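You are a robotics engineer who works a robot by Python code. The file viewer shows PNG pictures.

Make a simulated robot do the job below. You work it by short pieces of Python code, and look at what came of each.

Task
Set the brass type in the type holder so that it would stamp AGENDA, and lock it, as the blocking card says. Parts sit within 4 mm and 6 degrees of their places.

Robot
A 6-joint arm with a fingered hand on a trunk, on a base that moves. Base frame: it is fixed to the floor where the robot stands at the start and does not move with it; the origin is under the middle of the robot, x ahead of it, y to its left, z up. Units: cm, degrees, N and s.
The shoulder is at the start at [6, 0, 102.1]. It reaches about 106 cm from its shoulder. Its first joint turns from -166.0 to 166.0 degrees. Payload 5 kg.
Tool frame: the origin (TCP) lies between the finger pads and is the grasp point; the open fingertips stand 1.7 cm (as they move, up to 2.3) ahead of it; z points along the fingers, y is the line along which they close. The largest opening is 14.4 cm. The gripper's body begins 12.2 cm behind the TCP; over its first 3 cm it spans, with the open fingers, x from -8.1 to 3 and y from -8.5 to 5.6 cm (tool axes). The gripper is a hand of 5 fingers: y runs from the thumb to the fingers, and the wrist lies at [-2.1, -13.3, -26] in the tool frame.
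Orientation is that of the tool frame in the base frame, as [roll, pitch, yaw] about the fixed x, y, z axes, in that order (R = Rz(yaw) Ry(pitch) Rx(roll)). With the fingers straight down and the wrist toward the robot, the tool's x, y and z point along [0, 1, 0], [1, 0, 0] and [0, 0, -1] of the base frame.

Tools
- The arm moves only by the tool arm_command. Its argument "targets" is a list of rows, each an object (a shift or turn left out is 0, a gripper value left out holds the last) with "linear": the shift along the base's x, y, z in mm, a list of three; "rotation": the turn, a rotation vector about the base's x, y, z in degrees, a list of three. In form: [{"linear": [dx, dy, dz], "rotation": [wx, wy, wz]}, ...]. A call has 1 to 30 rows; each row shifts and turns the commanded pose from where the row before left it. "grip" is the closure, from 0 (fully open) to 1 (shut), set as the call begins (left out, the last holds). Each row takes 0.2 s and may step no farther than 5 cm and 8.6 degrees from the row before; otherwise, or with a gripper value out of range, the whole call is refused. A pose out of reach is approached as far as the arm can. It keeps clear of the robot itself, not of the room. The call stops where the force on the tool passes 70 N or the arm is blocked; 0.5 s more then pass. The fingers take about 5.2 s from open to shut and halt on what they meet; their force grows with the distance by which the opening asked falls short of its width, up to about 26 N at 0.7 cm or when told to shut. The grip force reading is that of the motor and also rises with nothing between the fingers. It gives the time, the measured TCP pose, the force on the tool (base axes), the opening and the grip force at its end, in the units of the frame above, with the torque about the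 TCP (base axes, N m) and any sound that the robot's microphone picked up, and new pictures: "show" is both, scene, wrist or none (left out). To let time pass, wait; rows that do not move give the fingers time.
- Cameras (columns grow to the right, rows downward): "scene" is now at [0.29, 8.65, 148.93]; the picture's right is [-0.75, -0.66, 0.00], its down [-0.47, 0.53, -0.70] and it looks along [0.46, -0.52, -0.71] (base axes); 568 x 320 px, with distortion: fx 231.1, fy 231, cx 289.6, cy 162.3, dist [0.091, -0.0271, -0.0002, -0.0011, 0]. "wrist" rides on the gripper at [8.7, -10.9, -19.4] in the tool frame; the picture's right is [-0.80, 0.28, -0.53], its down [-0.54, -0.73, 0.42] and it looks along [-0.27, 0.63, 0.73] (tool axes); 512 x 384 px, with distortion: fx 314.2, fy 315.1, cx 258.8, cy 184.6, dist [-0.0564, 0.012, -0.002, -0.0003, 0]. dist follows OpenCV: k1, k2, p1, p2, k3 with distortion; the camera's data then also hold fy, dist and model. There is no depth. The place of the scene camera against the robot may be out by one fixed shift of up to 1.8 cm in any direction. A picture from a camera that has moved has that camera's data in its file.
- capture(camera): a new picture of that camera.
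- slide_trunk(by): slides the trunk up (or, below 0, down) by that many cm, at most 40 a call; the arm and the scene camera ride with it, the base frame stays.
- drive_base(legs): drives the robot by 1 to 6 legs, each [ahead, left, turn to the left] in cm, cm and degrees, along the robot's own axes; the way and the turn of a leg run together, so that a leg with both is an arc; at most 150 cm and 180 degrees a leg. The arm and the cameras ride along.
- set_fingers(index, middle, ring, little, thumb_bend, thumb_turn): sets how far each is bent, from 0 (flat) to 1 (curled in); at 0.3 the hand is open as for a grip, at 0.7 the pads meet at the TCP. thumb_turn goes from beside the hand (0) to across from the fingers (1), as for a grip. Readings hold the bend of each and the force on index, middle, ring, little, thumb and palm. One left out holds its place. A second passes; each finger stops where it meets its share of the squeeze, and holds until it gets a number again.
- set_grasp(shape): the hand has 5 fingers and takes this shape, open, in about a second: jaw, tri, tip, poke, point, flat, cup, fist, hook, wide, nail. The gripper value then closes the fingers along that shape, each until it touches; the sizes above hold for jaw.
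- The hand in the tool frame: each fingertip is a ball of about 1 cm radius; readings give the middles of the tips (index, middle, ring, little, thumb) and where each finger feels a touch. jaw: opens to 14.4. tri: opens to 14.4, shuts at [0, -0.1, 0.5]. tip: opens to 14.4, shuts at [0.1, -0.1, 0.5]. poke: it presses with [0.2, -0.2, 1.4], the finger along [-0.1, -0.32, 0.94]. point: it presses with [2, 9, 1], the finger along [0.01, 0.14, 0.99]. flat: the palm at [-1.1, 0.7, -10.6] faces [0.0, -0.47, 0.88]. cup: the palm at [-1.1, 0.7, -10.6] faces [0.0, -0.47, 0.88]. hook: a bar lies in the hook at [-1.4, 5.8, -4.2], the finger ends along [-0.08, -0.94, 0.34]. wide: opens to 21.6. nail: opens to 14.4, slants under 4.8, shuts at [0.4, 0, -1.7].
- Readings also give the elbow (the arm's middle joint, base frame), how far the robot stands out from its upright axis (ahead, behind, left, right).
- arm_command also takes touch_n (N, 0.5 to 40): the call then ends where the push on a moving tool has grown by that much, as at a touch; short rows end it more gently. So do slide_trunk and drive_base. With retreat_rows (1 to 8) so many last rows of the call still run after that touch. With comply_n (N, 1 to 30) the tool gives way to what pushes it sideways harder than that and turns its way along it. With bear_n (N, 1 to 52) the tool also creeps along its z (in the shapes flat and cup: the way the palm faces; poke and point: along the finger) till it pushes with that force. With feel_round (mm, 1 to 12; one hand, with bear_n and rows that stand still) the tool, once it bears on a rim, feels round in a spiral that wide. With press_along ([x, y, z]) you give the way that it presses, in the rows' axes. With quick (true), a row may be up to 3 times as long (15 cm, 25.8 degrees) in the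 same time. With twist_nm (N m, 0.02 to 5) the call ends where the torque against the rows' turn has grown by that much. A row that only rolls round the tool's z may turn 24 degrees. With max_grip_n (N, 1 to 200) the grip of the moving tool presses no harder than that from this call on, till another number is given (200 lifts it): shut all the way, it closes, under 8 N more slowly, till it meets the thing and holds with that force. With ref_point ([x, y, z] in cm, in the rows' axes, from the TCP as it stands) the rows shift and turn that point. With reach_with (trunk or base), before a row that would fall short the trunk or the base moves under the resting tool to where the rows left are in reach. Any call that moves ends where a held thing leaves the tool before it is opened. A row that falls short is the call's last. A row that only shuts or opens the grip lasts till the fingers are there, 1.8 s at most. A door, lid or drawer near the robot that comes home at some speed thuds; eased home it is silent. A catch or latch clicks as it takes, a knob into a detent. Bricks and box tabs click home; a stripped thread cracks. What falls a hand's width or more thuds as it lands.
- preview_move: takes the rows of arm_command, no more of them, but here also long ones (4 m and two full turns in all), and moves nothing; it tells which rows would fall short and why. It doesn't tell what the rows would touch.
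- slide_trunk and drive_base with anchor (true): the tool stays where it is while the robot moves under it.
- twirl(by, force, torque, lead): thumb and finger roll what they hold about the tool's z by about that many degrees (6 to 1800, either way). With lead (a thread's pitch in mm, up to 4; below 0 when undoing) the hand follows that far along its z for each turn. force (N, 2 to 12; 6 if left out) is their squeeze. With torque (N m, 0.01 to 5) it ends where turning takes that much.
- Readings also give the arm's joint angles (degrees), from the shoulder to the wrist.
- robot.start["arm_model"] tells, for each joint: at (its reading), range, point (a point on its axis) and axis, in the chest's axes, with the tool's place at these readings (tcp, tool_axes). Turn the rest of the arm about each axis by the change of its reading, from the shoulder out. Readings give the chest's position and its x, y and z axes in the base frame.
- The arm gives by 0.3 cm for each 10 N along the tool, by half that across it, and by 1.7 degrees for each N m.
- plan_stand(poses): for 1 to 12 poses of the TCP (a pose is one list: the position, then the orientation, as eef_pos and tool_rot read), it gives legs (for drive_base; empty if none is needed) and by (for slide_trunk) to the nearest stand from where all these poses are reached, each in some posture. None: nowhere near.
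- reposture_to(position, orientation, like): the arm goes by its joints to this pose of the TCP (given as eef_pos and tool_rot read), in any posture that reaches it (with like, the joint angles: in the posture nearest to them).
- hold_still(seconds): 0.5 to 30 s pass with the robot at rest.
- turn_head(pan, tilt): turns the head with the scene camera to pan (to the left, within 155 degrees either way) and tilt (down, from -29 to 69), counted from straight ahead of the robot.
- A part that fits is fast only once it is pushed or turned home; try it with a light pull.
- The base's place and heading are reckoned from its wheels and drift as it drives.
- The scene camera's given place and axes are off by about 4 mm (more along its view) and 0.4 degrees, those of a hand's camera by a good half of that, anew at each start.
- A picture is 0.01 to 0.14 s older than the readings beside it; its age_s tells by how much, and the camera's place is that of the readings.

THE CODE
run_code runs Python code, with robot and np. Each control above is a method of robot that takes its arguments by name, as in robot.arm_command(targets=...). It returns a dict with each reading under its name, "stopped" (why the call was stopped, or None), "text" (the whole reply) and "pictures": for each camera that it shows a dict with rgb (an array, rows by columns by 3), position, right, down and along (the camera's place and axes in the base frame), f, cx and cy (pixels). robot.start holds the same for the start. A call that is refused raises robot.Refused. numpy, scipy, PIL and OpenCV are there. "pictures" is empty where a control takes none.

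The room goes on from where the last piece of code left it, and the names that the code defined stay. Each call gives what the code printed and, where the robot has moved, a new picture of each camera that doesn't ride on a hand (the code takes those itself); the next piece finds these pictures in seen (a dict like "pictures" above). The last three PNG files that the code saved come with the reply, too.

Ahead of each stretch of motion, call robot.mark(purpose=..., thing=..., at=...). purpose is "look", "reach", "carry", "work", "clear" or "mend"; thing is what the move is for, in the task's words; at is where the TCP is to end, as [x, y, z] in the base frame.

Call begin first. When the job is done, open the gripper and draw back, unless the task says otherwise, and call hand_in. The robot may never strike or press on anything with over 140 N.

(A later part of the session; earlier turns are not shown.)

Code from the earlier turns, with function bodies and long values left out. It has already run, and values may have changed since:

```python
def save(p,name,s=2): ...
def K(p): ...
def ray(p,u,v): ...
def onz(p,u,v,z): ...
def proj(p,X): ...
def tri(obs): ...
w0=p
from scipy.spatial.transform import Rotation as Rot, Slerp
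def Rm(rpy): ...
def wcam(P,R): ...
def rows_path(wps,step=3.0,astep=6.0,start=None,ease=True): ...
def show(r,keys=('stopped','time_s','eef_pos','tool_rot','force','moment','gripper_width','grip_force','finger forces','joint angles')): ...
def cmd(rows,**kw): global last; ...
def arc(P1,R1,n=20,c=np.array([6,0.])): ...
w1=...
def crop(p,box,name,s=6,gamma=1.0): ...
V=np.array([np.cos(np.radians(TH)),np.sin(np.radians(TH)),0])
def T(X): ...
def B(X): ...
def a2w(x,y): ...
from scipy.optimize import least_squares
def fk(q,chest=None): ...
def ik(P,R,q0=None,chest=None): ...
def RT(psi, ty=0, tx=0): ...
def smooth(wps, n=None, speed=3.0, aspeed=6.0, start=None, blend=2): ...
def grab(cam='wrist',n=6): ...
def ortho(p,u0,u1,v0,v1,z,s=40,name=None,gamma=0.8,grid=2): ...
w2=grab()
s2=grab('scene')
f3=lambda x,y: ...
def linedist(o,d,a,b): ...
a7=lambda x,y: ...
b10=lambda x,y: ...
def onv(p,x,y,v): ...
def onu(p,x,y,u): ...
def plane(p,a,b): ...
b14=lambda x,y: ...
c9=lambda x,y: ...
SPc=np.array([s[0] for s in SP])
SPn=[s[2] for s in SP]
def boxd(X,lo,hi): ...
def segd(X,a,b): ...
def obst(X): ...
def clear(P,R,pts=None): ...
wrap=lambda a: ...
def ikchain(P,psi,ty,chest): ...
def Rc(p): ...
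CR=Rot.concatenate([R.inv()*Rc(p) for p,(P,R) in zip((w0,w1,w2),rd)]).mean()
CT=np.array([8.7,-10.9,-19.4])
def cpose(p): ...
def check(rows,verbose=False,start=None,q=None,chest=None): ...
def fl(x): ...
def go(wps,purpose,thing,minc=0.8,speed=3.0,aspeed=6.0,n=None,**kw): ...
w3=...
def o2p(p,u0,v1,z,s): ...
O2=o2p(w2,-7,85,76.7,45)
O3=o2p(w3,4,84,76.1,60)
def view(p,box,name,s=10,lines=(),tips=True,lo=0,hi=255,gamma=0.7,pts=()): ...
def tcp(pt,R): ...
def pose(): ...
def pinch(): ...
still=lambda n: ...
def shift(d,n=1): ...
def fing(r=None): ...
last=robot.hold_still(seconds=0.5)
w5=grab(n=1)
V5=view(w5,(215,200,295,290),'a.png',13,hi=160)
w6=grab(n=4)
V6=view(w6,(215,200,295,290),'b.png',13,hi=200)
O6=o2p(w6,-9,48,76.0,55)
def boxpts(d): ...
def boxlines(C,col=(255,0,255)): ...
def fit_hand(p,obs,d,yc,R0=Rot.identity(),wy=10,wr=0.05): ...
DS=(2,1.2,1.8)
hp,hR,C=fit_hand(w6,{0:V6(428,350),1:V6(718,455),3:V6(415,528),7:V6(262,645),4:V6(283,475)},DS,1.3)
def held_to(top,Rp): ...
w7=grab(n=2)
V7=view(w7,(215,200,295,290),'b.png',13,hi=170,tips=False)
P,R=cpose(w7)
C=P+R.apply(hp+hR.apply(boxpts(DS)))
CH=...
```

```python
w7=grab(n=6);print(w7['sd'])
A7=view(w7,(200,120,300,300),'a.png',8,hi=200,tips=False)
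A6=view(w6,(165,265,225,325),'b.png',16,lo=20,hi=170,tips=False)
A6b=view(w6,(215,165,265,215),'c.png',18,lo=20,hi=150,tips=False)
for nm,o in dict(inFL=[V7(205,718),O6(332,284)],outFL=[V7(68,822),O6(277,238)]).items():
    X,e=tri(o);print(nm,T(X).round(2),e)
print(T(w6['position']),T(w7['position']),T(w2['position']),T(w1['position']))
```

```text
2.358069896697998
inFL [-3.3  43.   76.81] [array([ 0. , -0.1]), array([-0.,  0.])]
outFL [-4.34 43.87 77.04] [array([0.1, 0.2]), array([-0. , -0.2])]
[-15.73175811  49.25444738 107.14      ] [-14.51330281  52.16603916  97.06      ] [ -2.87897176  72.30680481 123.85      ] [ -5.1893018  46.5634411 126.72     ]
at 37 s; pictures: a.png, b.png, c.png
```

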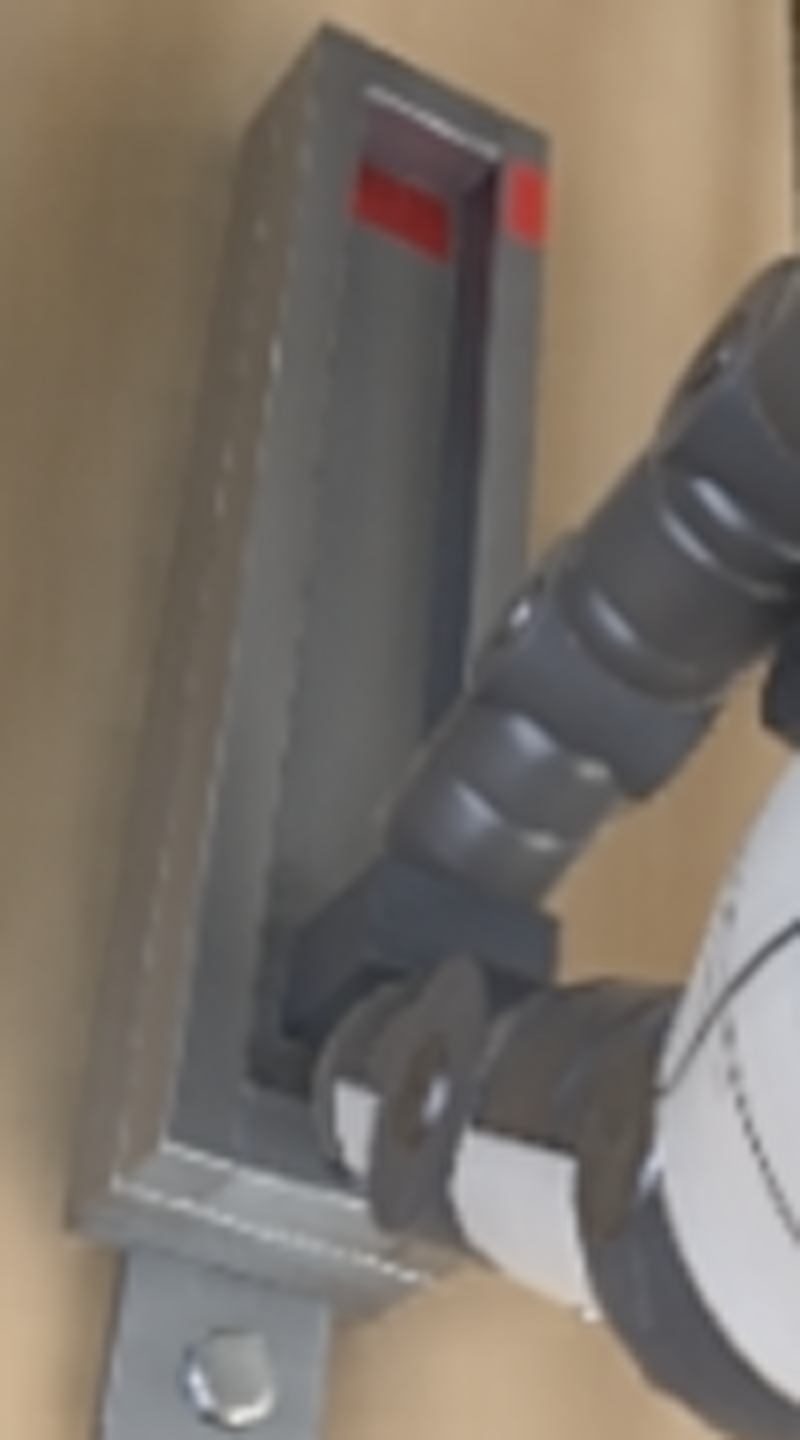

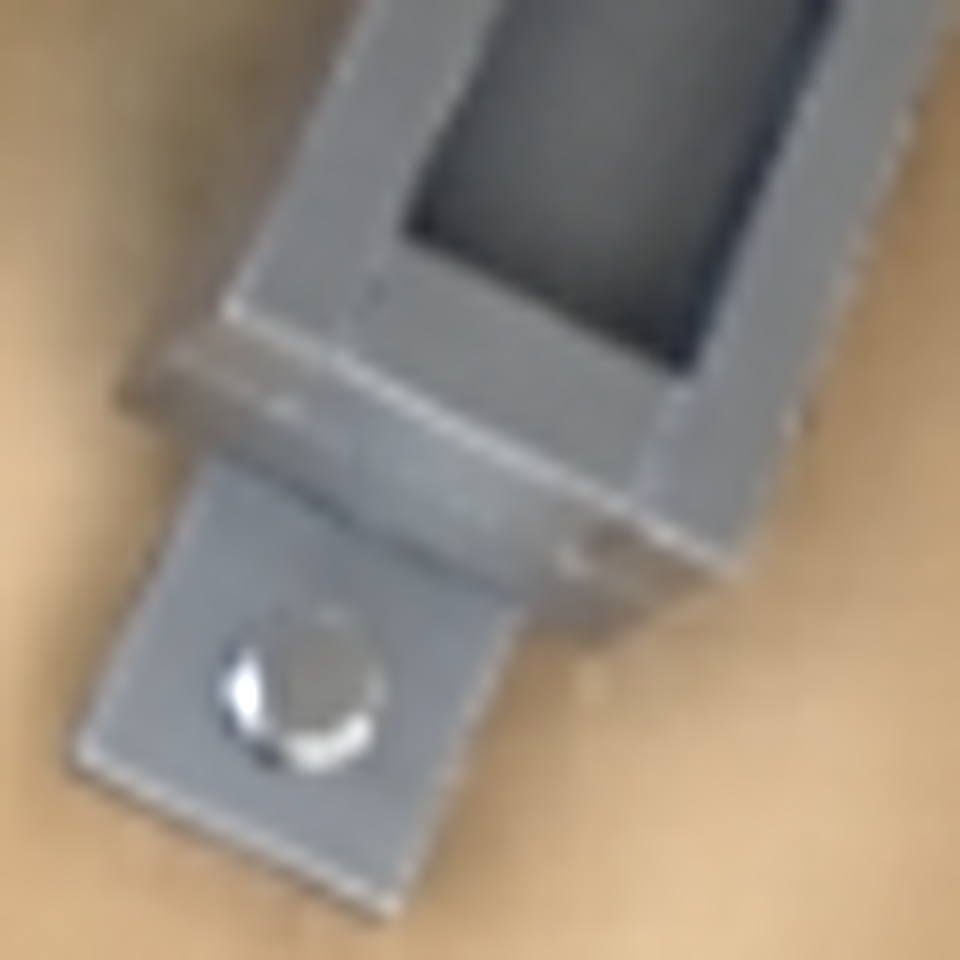

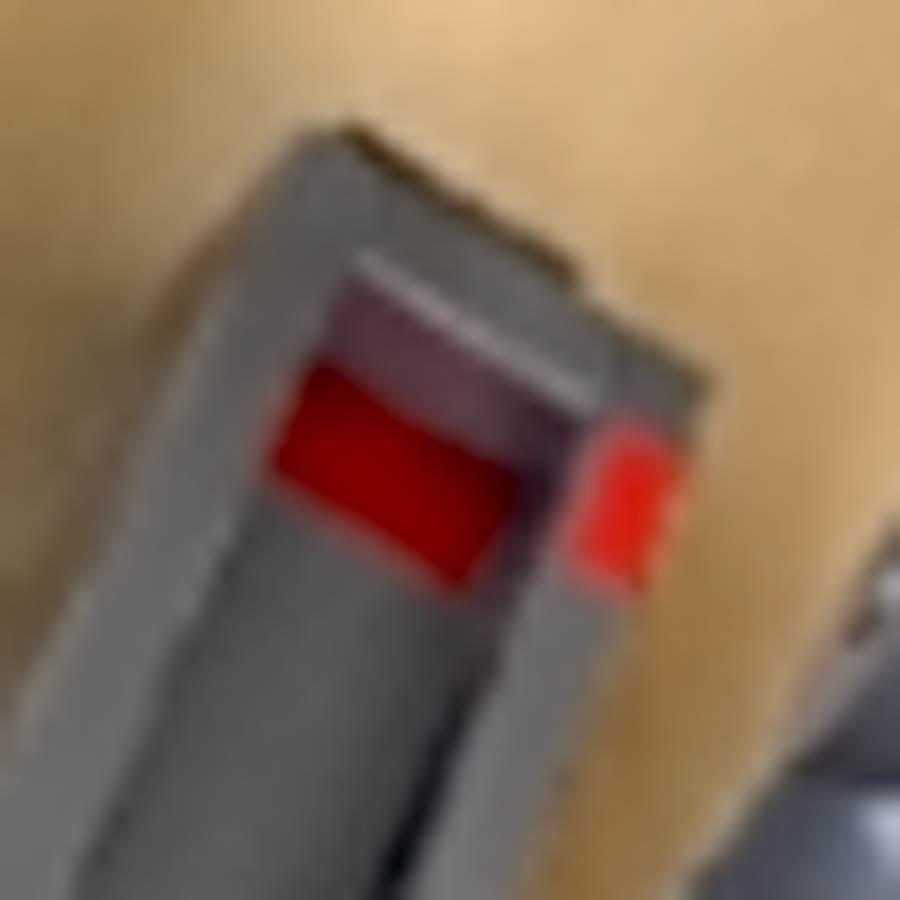

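```python
FREE={
 'trayFL':[(w2,*f3(84,736)),(w0,*a2w(908,230)),(w1,*f3(225,392))],'foot':[(w2,*f3(198,1034)),(w0,*a2w(712,372))],
 'G':[(w2,*f3(227,813)),(w0,*a2w(940,390))],'E':[(w2,*f3(302,853)),(w0,*a2w(930,487))],'D':[(w2,*f3(313,732)),(w0,*a2w(1020,497))],
 'tab':[(w2,*f3(641,228)),(w1,*f3(797,403)),(w3,*f3(682,221))],'cardBL':[(w1,*f3(56,1020)),(w6,*f3(313,903))],
 'S1FL':[O2(1000,262),O3(699,293)],'S1FR':[O2(1045,254),O3(764,283)],'trayFR':[O2(1362,112),O3(1160,51),(w1,*f3(670,455))],
 'Wfar':[O2(838,360),O3(479,425)],'Wr':[O2(882,400),O3(536,484)],'Nfar':[O2(680,166),O3(258,169)],'Nr':[O2(724,222),O3(321,247)],'Nn':[O2(655,278),O3(225,324)],'A1far':[O2(1297,178),O3(1107,183)],'A2far':[O2(1205,404),O3(982,494)]}
# holder points: (end L/R, in/out along u, side F/N, in/out along v, level t/f/b)
HOB=[('LoFot',A7(160,1143)),('LoFof',A7(112,1185)),('LoFob',A7(65,1228)),('LiFit',A7(246,1082)),('RoFot',A7(325,20)),('RoNot',A7(553,135)),('RiFit',A7(366,90)),('RiNit',A7(502,158)),('RoFob',A7(245,130)),('LoNob',A7(345,1322)),
 ('LoFot',A6(218,312)),('LoFob',A6(112,400)),('LiFit',A6(402,235)),('LiNit',A6(693,382)),('LoNot',A6(742,578)),('LoNob',A6(595,655)),('RoFot',A6b(320,115)),('RoNot',A6b(720,378)),('RiFit',A6b(350,258)),('RiNit',A6b(590,415)),
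 ('RoFot',(w2,*b14(570,335))),('RiFit',(w2,*b14(562,468))),('RoNot',(w2,*b14(755,590))),('RoFob',(w2,*b14(460,318))),('RoFot',(w1,*c9(1290,135))),('RiFit',(w1,*c9(1232,200))),('LoFot',(w1,*c9(100,338)))]
def hpt(code,h):
    uc,vc,yaw,L,W,te,tw,zt,zf,zb=h
    a=(L/2+(te if code[1]=='o' else 0))*(-1 if code[0]=='L' else 1);b=(W/2+(tw if code[3]=='o' else 0))*(1 if code[2]=='F' else -1)
    c,s=np.cos(np.radians(yaw)),np.sin(np.radians(yaw))
    return np.array([uc+c*a-s*b,vc+s*a+c*b,{'t':zt,'f':zf,'b':zb}[code[4]]])
def adj(p,he,d=np.zeros(6)):
    P,R=cpose(p);R=Rot.from_rotvec(d[3:],degrees=True)*R;P=P+d[:3]
    c=dict(p);c['position']=P+R.apply(CT+he[:3]);M=(R*Rot.from_rotvec(he[3:],degrees=True)*CR).as_matrix()
    c['right'],c['down'],c['along']=M.T;return c
def bundle():
    views=[]
    for o in [o for v in FREE.values() for o in v]+[o for _,o in HOB]:
        if not any(o[0] is v for v in views):views.append(o[0])
    vi=lambda p:[i for i,v in enumerate(views) if v is p][0];nv=len(views)
    x0=np.r_[np.zeros(6),[4.5,41.8,0,14.9,2.1,1,.8,76.2,75,74],np.zeros(6*nv),np.concatenate([tri(v)[0] for v in FREE.values()])]
    ob=[(vi(o[0]),('h',c),o[1:]) for c,o in HOB]+[(vi(o[0]),('f',j),o[1:]) for j,v in enumerate(FREE.values()) for o in v]
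    def f(x):
        he=x[:6];h=x[6:16];D=x[16:16+6*nv].reshape(-1,6);X=x[16+6*nv:].reshape(-1,3);res=[]
        for i,v in enumerate(views):
            oo=[o for o in ob if o[0]==i]
            res.append(((proj(adj(v,he,D[i]),[B(hpt(o[1][1],h)) if o[1][0]=='h' else X[o[1][1]] for o in oo])-[o[2] for o in oo])/0.4).ravel())
        P,R=cpose(w3);X=P+R.apply([0.15,2.22,.62])
        return np.concatenate(res+[he/.25,(D/[.07,.07,.07,.08,.08,.08]).ravel(),(proj(adj(w3,he),X)-proj(w3,X))[0]/0.8])
    s=least_squares(f,x0,loss='soft_l1',max_nfev=15);x=s.x;sd=np.sqrt(np.diag(np.linalg.pinv(s.jac.T@s.jac)))
    print('he',x[:6].round(2),sd[:6].round(2));print('holder',x[6:16].round(2),sd[6:16].round(2));print(x[16:16+6*nv].reshape(-1,6).round(2),np.sqrt(np.mean(s.fun**2)))
    print({k:fl(T(v)) for k,v in zip(FREE,x[16+6*nv:].reshape(-1,3))})
    return x[:6],x[6:16]
HE,HP=bundle()
```

```text
he [ 0.07 -0.05 -0.07  0.   -0.13  0.  ] [0.09 0.11 0.14 0.13 0.11 0.12]
holder [ 4.39 41.73  0.08 14.89  2.16  0.96  0.79 76.26 75.15 73.83] [0.09 0.09 0.16 0.07 0.04 0.03 0.02 0.17 0.19 0.19]
[[-0.01 -0.04  0.13 -0.04  0.02  0.01]
 [-0.01 -0.01  0.01 -0.03  0.   -0.03]
 [ 0.08  0.03 -0.04  0.06 -0.02  0.01]
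 [-0.02  0.   -0.01 -0.   -0.   -0.  ]
 [-0.06 -0.    0.01 -0.    0.02 -0.01]
 [ 0.04  0.02 -0.03  0.02 -0.01  0.03]] 0.8300406585614963
{'trayFL': [-4.27, 81.38, 74.55], 'foot': [-7.93, 68.2, 74.06], 'G': [-1.9, 74.98, 76.72], 'E': [-0.63, 71.66, 76.77], 'D': [2.79, 75.68, 76.84], 'tab': [37.94, 91.12, 73.76], 'cardBL': [-7.96, 48.93, 74.39], 'S1FL': [15.4, 79.22, 76.54], 'S1FR': [16.41, 79.4, 76.62], 'trayFR': [24.65, 82.97, 74.55], 'Wfar': [11.82, 77.03, 76.47], 'Wr': [12.71, 76.11, 76.61], 'Nfar': [8.12, 81.31, 76.8], 'Nr': [9.13, 80.05, 76.85], 'Nn': [7.58, 78.81, 76.85], 'A1far': [21.94, 81.06, 76.73], 'A2far': [19.88, 76.02, 76.78]}
at 37 s; pictures: none, as the robot has not moved
```

```python
def chan(h=None,dz=0):
    h=HP if h is None else h
    return [(B([hpt(c,h) for c in('LiNit','RiNit','RiFit','LiFit','LiNit')]),(0,255,255)),(B([hpt(c,h) for c in('LoNot','RoNot','RoFot','LoFot','LoNot')]),(0,255,255))]
def held(d):
    P,R=pose();return P+R.apply(hp+hR.apply(boxpts(d)))
def touches():
    P,R=pose();print('touch at',[None if t is None else fl(T(P+R.apply(t))) for t in (last.get('touch') or [])])
print(T(onz(*A7(246,1082),76.3)).round(2),T(onz(*A7(470,660),76.3)).round(2))
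robot.mark(purpose='carry',thing='grey spacer',at=fl(pose()[0]+B([-.12,0.02,-1.2])))
r=cmd(shift([-.12,0.02,-.3])+shift([0,0,-.9],7),touch_n=2.0);fing();touches();print(T(held(DS)).round(2)[[3,7]])
w8=grab(n=2);V8=view(w8,(205,195,295,295),'a.png',12,hi=200,lines=boxlines(held(DS))+chan())
```

```text
[-3.03 42.77 76.3 ] [ 3.15 40.58 76.3 ]
{'stopped': "stopped in row 3: the force on the tool changed by as much as was asked; the commanded pose now lies on the row's line, as far along as the tool got", 'time_s': 38.4, 'eef_pos': [37.07, -20.01, 78.33], 'tool_rot': [173.9, -2.6, -45.0], 'force': [0.4, 0.4, 0.1], 'moment': [0.0, -0.01, -0.01], 'gripper_width': 1.63, 'grip_force': 8.2, 'finger forces': [4.7, 0.0, 0.0, 0.0, 4.8, 0.0], 'joint angles': [9.2, 17.7, 0.0, 128.7, -61.0, 78.3, 131.2]}
t 38.4 w 1.63 gf 8.2 [0.6, 1.0, 1.0, 1.0, 0.7, 1.0] [4.7, 0.0, 0.0, 0.0, 4.8, 0.0] [0.24, 2.69, 0.5] [-1.24, -0.29, -8.29] [-0.21, -0.01, 0.25] [[-0.03, 1.99, 0.47], None, None, None, [0.02, 0.78, 0.27]]
touch at [[-1.78, 41.38, 77.98], None, None, None, [-2.97, 41.67, 78.05]]
[[-3.05 42.61 78.32]
 [-3.05 42.61 76.52]]
at 38 s; pictures: scene, a.png
```

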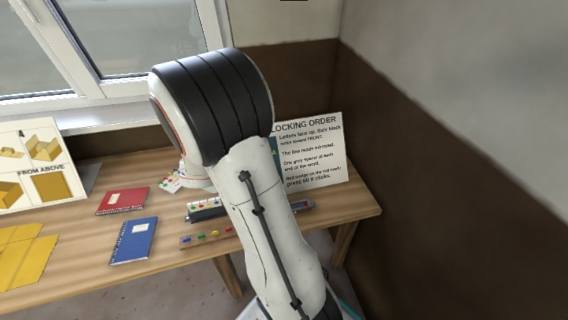

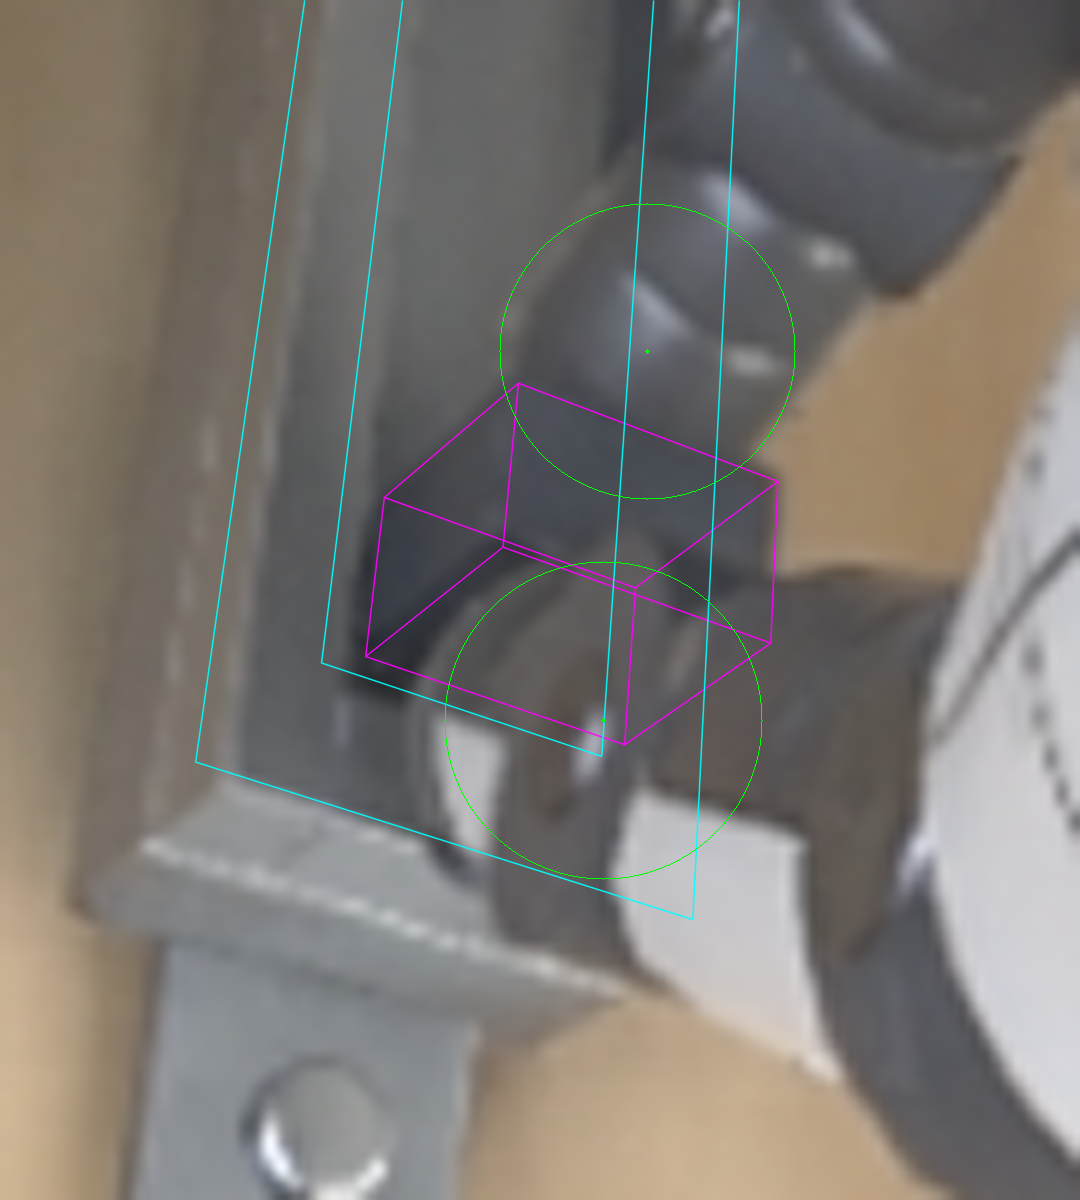

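```python
print(T(onz(*V8(342,680),76.35)).round(2),T(onz(*V8(222,785),76.35)).round(2))
r=cmd(shift([0.03,0,-.2],2)+still(3));fing();touches();print(r.get('mean force'),T(held(DS)).round(2)[[3,7]])
w8=grab(n=2);V8=view(w8,(205,195,295,295),'a.png',12,hi=200,lines=boxlines(held(DS)))
```

```text
[-3.18 42.68 76.35] [-4.16 43.42 76.35]
{'stopped': None, 'time_s': 39.5, 'eef_pos': [37.06, -20.12, 78.14], 'tool_rot': [174.0, -2.7, -44.9], 'force': [0.3, 1.0, 5.2], 'moment': [0.04, -0.01, 0.01], 'gripper_width': 1.63, 'grip_force': 8.1, 'finger forces': [5.0, 0.1, 0.0, 0.0, 9.0, 0.1], 'joint angles': [9.2, 17.8, 0.0, 128.6, -61.0, 78.2, 131.3]}
t 39.5 w 1.63 gf 8.1 [0.6, 1.0, 1.0, 1.0, 0.7, 1.0] [5.0, 0.1, 0.0, 0.0, 9.0, 0.1] [0.24, 2.69, 0.5] [-1.24, -0.29, -8.29] [-0.21, -0.01, 0.25] [[0.03, 1.98, 0.53], None, None, None, [0.09, 0.18, 0.95]]
touch at [[-1.8, 41.49, 77.88], None, None, None, [-3.49, 41.93, 77.28]]
[0.44, 0.75, 4.0] [[-3.08 42.65 78.28]
 [-3.08 42.66 76.48]]
at 40 s; pictures: scene, a.png
```

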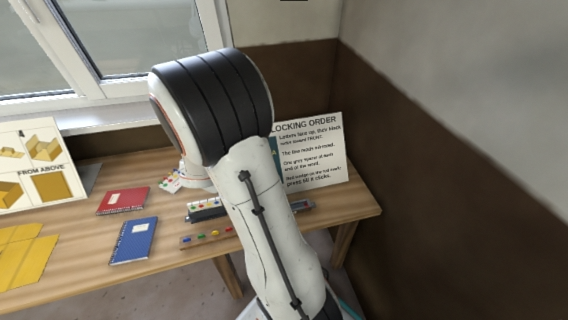

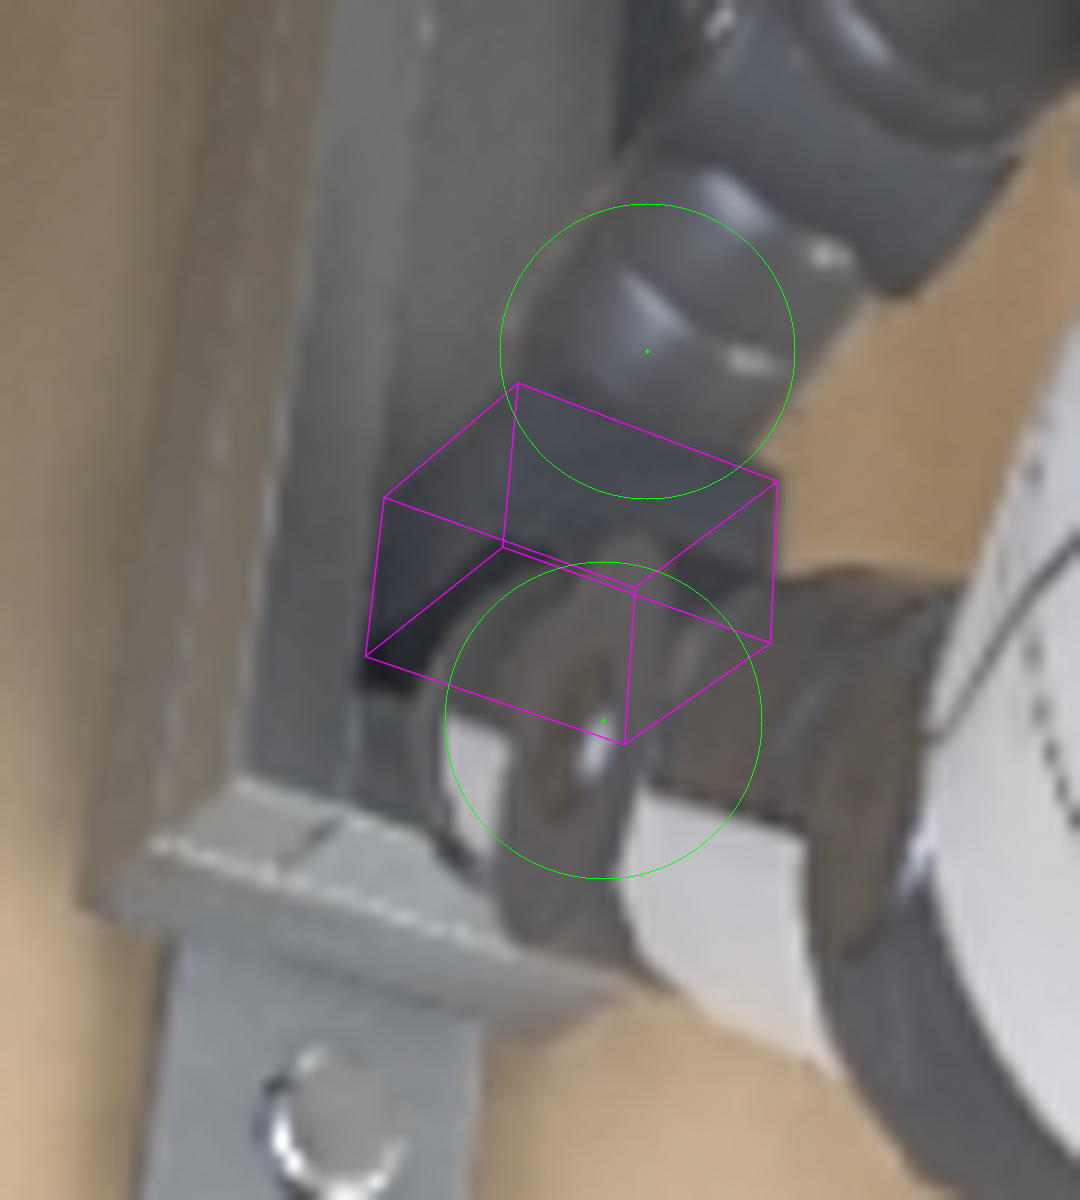

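```python
P,R=pose();ref=B([-4.0,42.1,76.4])-P
rows=[{'linear':fl(B([0.02,-.02,.12])*10),'rotation':fl(V*1.0)}]+[{'linear':fl(B([0.012,0,.01])*10),'rotation':fl(V*2.2)}]*5
robot.mark(purpose='carry',thing='grey spacer',at=fl(P+B([.4,0,0])))
r=cmd(rows+still(2),ref_point=fl(ref));fing();touches();print(r.get('mean force'),T(held(DS)).round(2)[[3,7,4]])
w8=grab(n=2);V8=view(w8,(205,195,295,295),'a.png',12,hi=200,lines=boxlines(held(DS)));_=view(w8,(205,195,295,295),'b.png',12,hi=150,tips=False)
```

```text
{'stopped': None, 'time_s': 41.3, 'eef_pos': [36.82, -20.6, 78.01], 'tool_rot': [-174.1, -0.3, -45.4], 'force': [0.3, 0.3, 2.1], 'moment': [0.01, -0.04, 0.01], 'gripper_width': 1.64, 'grip_force': 8.3, 'finger forces': [5.1, 0.0, 0.0, 0.1, 6.7, 0.0], 'joint angles': [17.2, 11.4, 0.0, 132.1, -51.3, 66.7, 123.4]}
t 41.3 w 1.64 gf 8.3 [0.6, 1.0, 1.0, 1.0, 0.7, 1.0] [5.1, 0.0, 0.0, 0.1, 6.7, 0.0] [0.24, 2.69, 0.5] [-1.24, -0.29, -8.29] [-0.21, -0.01, 0.25] [[0.0, 1.98, 0.53], None, None, None, [-0.06, 0.52, 0.64]]
touch at [[-1.33, 41.62, 77.13], None, None, None, [-2.77, 41.86, 77.17]]
[0.16, -0.82, 0.45] [[-2.49 42.81 77.79]
 [-2.87 42.82 76.03]
 [-1.69 42.82 75.78]]
at 41 s; pictures: scene, a.png, b.png
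```

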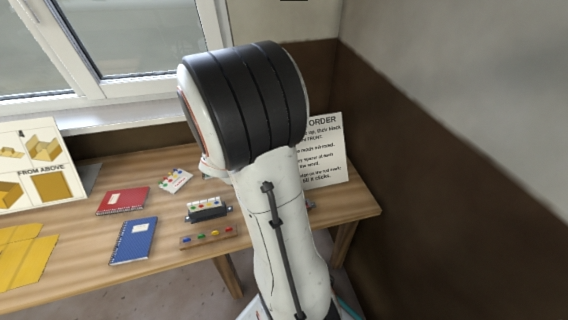

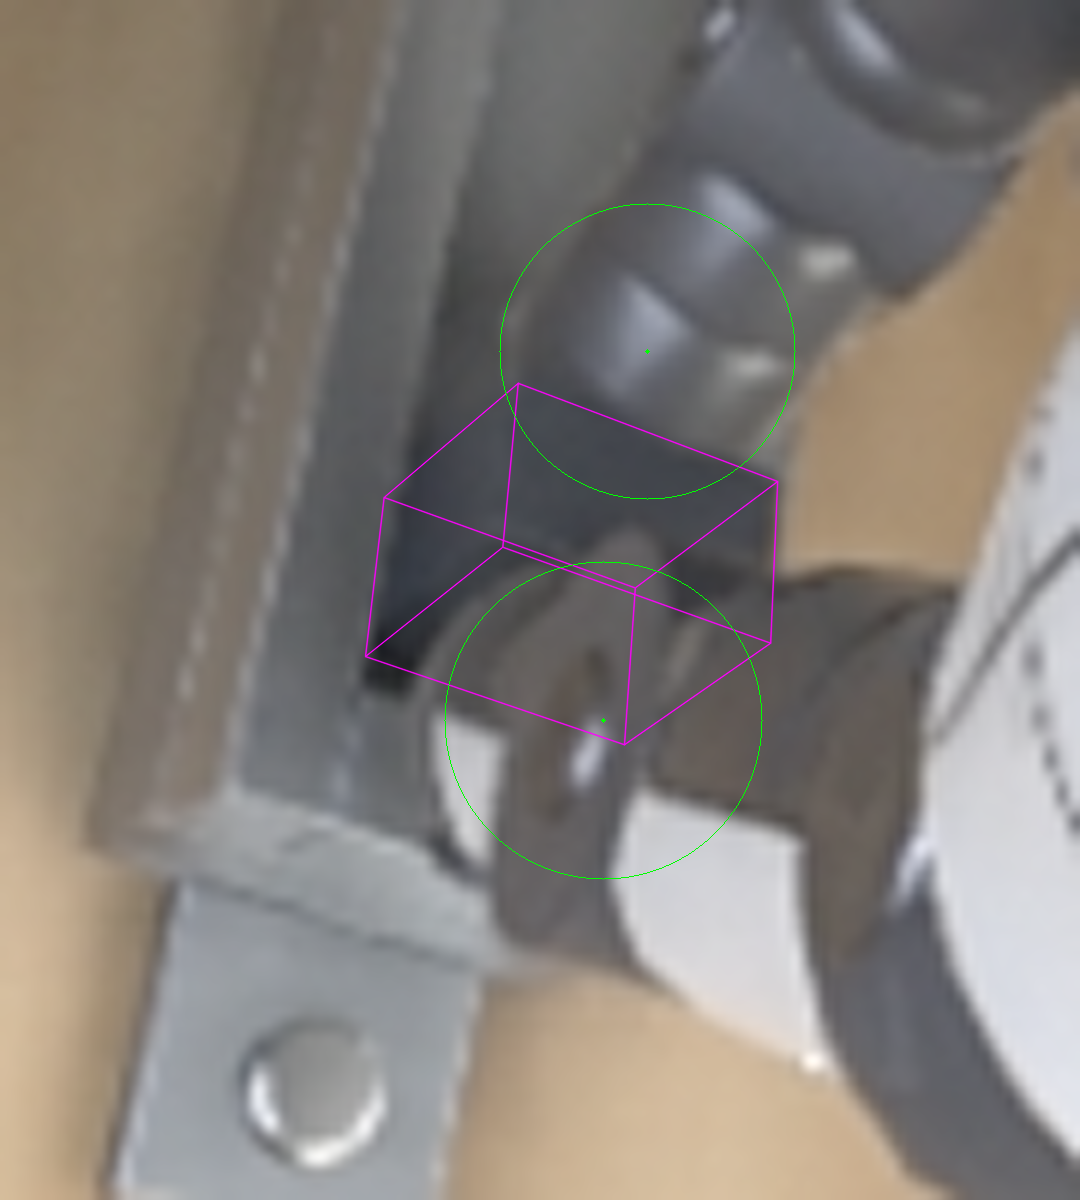

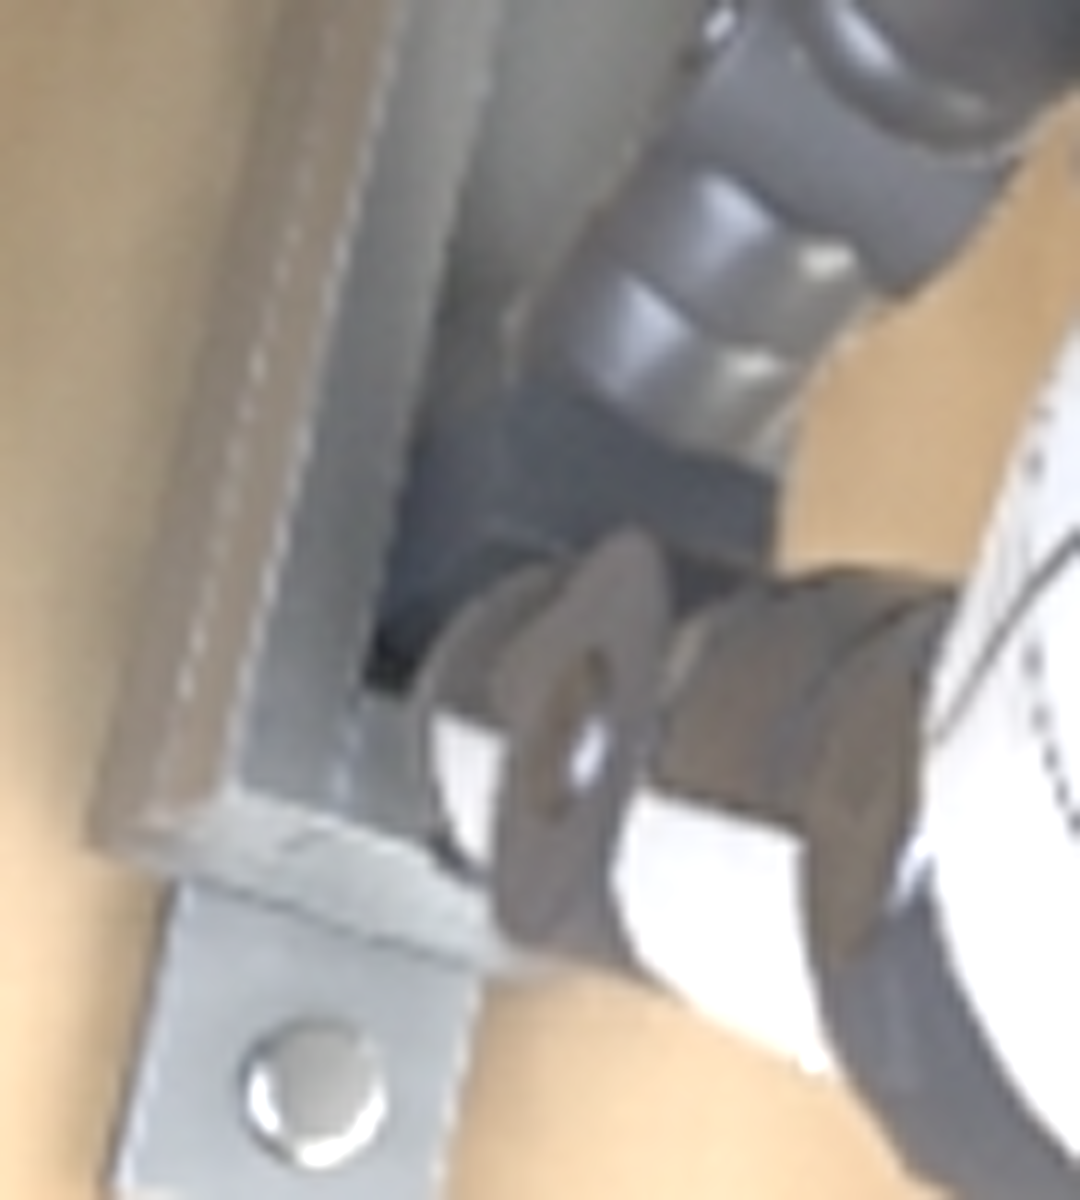

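```python
robot.mark(purpose='clear',thing='grey spacer',at=fl(pose()[0]))
last=robot.set_fingers(index=0.56,thumb_bend=0.66);fing();print(last['force'],last.get('sound'),last['shape'])
w8=grab(n=1);_=view(w8,(205,195,295,295),'b.png',12,hi=170,tips=True)
```

```text
t 42.6 w 2.64 gf 1.3 [0.57, 1.0, 1.0, 1.0, 0.71, 1.0] [2.8, 0.1, 0.1, 0.0, 0.1, 0.0] [-0.01, 3.32, 0.49] [-1.24, -0.29, -8.29] [-0.06, -0.85, 0.32] [[-0.67, 3.62, 1.27], None, None, None, None]
[2.4, -1.1, 0.4] None fingers
at 43 s; pictures: scene, b.png
```

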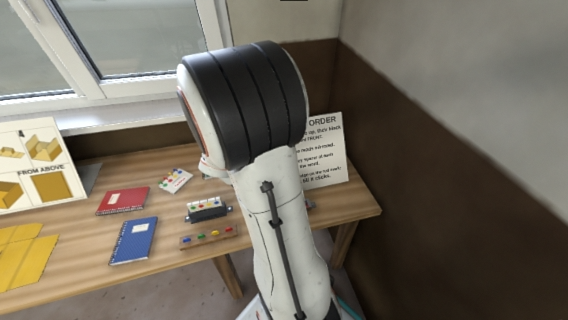

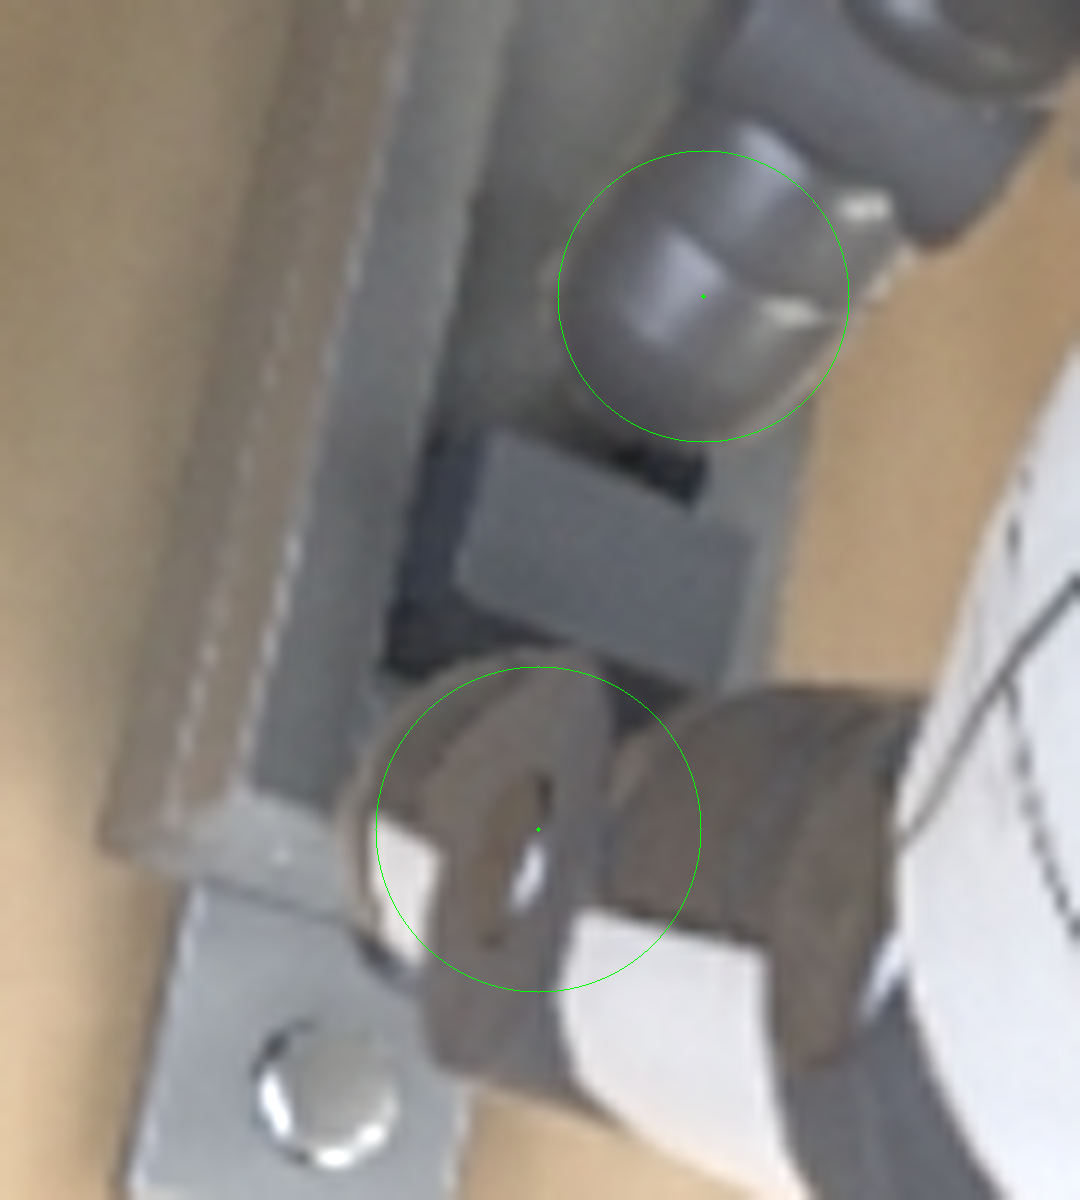

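```python
V8=view(w8,(205,195,295,295),'b.png',12,hi=170,tips=False)
print('rim',T(onz(*V8(380,672),76.35)).round(2),T(onz(*V8(475,190),76.35)).round(2))
for z in(77.0,):print([fl(T(onz(*V8(*xy),z))) for xy in[(490,430),(752,535),(455,590),(715,690)]])
# letters' faces from the tray pictures
print('A1 w3',[fl(T(onz(*O3(*xy),76.75))) for xy in[(1107,183),(1196,248),(1035,277)]],'w2',[fl(T(onz(*O2(*xy),76.75))) for xy in[(1297,178),(1363,230),(1243,247),(1311,300)]])
for ty in(-14,-17,-20,-23):
  for tx in(-3,0,3):
    R=RT(-37,ty,tx);P=B([22.05,79.7,76.5])-R.apply([0,1.1,.42]);q,e=ik(P,R,[45,54,0,67,-58,46,42]);print(ty,tx,clear(P,R,fk(q)[2]),q.round())
```

```text
rim [-2.95 42.73 76.35] [ 0.54 42.77 76.35]
[[-1.36, 42.59, 77.0], [-1.42, 40.53, 77.0], [-2.48, 42.61, 77.0], [-2.55, 40.61, 77.0]]
A1 w3 [[21.92, 81.09, 76.75], [23.36, 80.03, 76.75], [20.75, 79.56, 76.75]] w2 [[21.79, 81.04, 76.75], [23.25, 79.88, 76.75], [20.59, 79.5, 76.75], [22.1, 78.33, 76.75]]
-14 -3 (1.0, 'card', 'wrist') [ 44.  50.   0.  74. -64.  40.  51.]
-14 0 (2.4, 'card', 'wrist') [ 45.  52.   0.  70. -57.  43.  43.]
-14 3 (3.7, 'card', 'wrist') [ 45.  53.   0.  66. -53.  47.  35.]
-17 -3 (1.3, 'card', 'wrist') [ 43.  51.   0.  72. -66.  43.  49.]
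-17 0 (2.7, 'card', 'wrist') [ 44.  53.   0.  68. -60.  47.  42.]
-17 3 (3.6, 'sill', 'cam') [ 44.  55.   0.  64. -56.  51.  35.]
-20 -3 (1.7, 'card', 'wrist') [ 42.  53.   0.  71. -68.  47.  48.]
-20 0 (3.1, 'card', 'wrist') [ 43.  54.   0.  66. -63.  50.  41.]
-20 3 (2.6, 'sill', 'cam') [ 43.  56.   0.  62. -59.  54.  34.]
-23 -3 (2.1, 'card', 'wrist') [ 41.  54.   0.  69. -70.  50.  46.]
-23 0 (2.8, 'sill', 'cam') [ 42.  56.   0.  64. -66.  54.  39.]
-23 3 (1.9, 'sill', 'cam') [ 42.  58.   0.  59. -62.  58.  33.]
at 43 s; pictures: b.png
```

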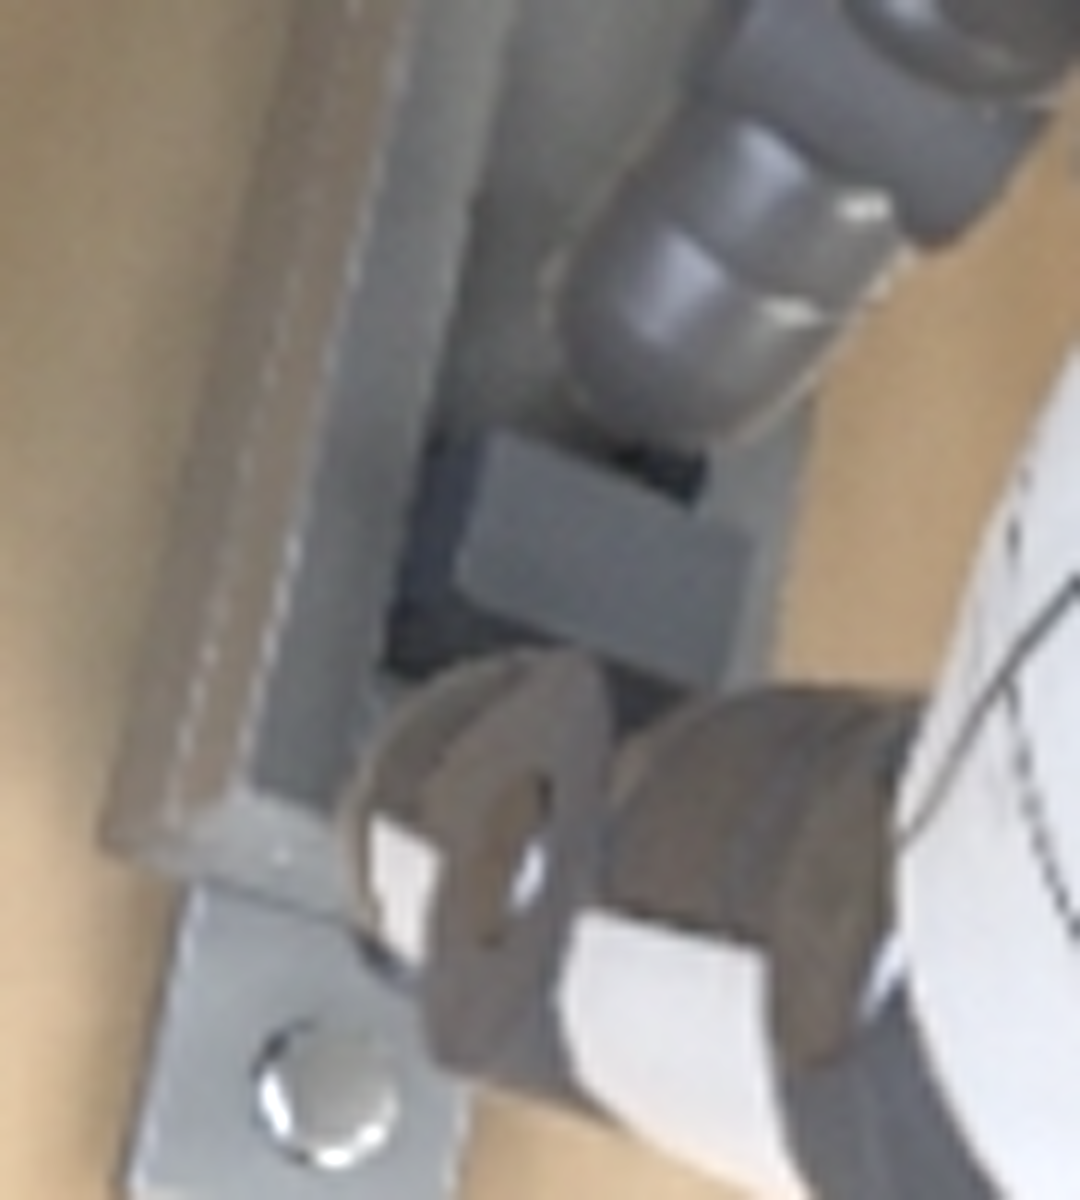

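```python
last=robot.set_fingers(index=0.545,thumb_bend=0.62);fing()
PIN=np.array([0,1.05,.42])
SPc[SPn.index('load')]=[0,1.05,1.4]
P,R1=pose();Pt=T(P);R=RT(-37.4,-20,-1)
r=go([(Pt+[0,0,4],R1),((3,52,96),RT(-85,-3,3)),((11,62,103),RT(-66,-8,2)),((18,73,103),RT(-50,-15,0)),(tcp((22.06,79.8,94),R),R),(tcp((22.06,79.8,79.3),R),R)],'reach','letter A',speed=3.2)
if r:
    fing();w9=grab(n=3);print(w9['sd'],pinch());crop(w9,(0,0,512,384),'w.png',2,0.7);ortho(w9,9,27,71,84,76.75,80,'a.png',0.6,1);V9=view(w9,(195,195,305,315),'b.png',10,hi=200)
```

```text
t 43.9 w 4.71 gf 2.3 [0.55, 1.0, 1.0, 1.0, 0.63, 1.0] [3.9, 0.1, 0.0, 0.0, 0.0, 0.0] [0.01, 3.85, 0.46] [-1.24, -0.29, -8.29] [-0.17, -2.44, 0.4] [[-0.63, 4.16, 1.29], None, None, None, None]
rows 26 worst (2.9, 'card', 'load', 13) end (3.8, 'wall', 'palm') [ 42  52   0  67 -63  51  40]
{'stopped': None, 'time_s': 50.2, 'eef_pos': [54.01, -61.12, 79.64], 'tool_rot': [178.6, 20.2, 18.5], 'force': [0.6, 0.2, -0.8], 'moment': [-0.02, 0.02, 0.0], 'gripper_width': 5.11, 'grip_force': 0.1, 'finger forces': [0.0, 0.0, 0.0, 0.0, 0.1, 0.0], 'joint angles': [42.4, 51.2, 0.0, 68.0, -64.3, 51.5, 41.0]}
t 50.2 w 5.11 gf 0.1 [0.53, 1.0, 1.0, 1.0, 0.62, 1.0] [0.0, 0.0, 0.0, 0.0, 0.1, 0.0] [-0.06, 4.07, 0.51] [-1.24, -0.29, -8.29] [-0.36, -2.43, 0.34] None
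4.3050360679626465 [22.13 79.53 79.22]
at 50 s; pictures: scene, w.png, a.png, b.png
```

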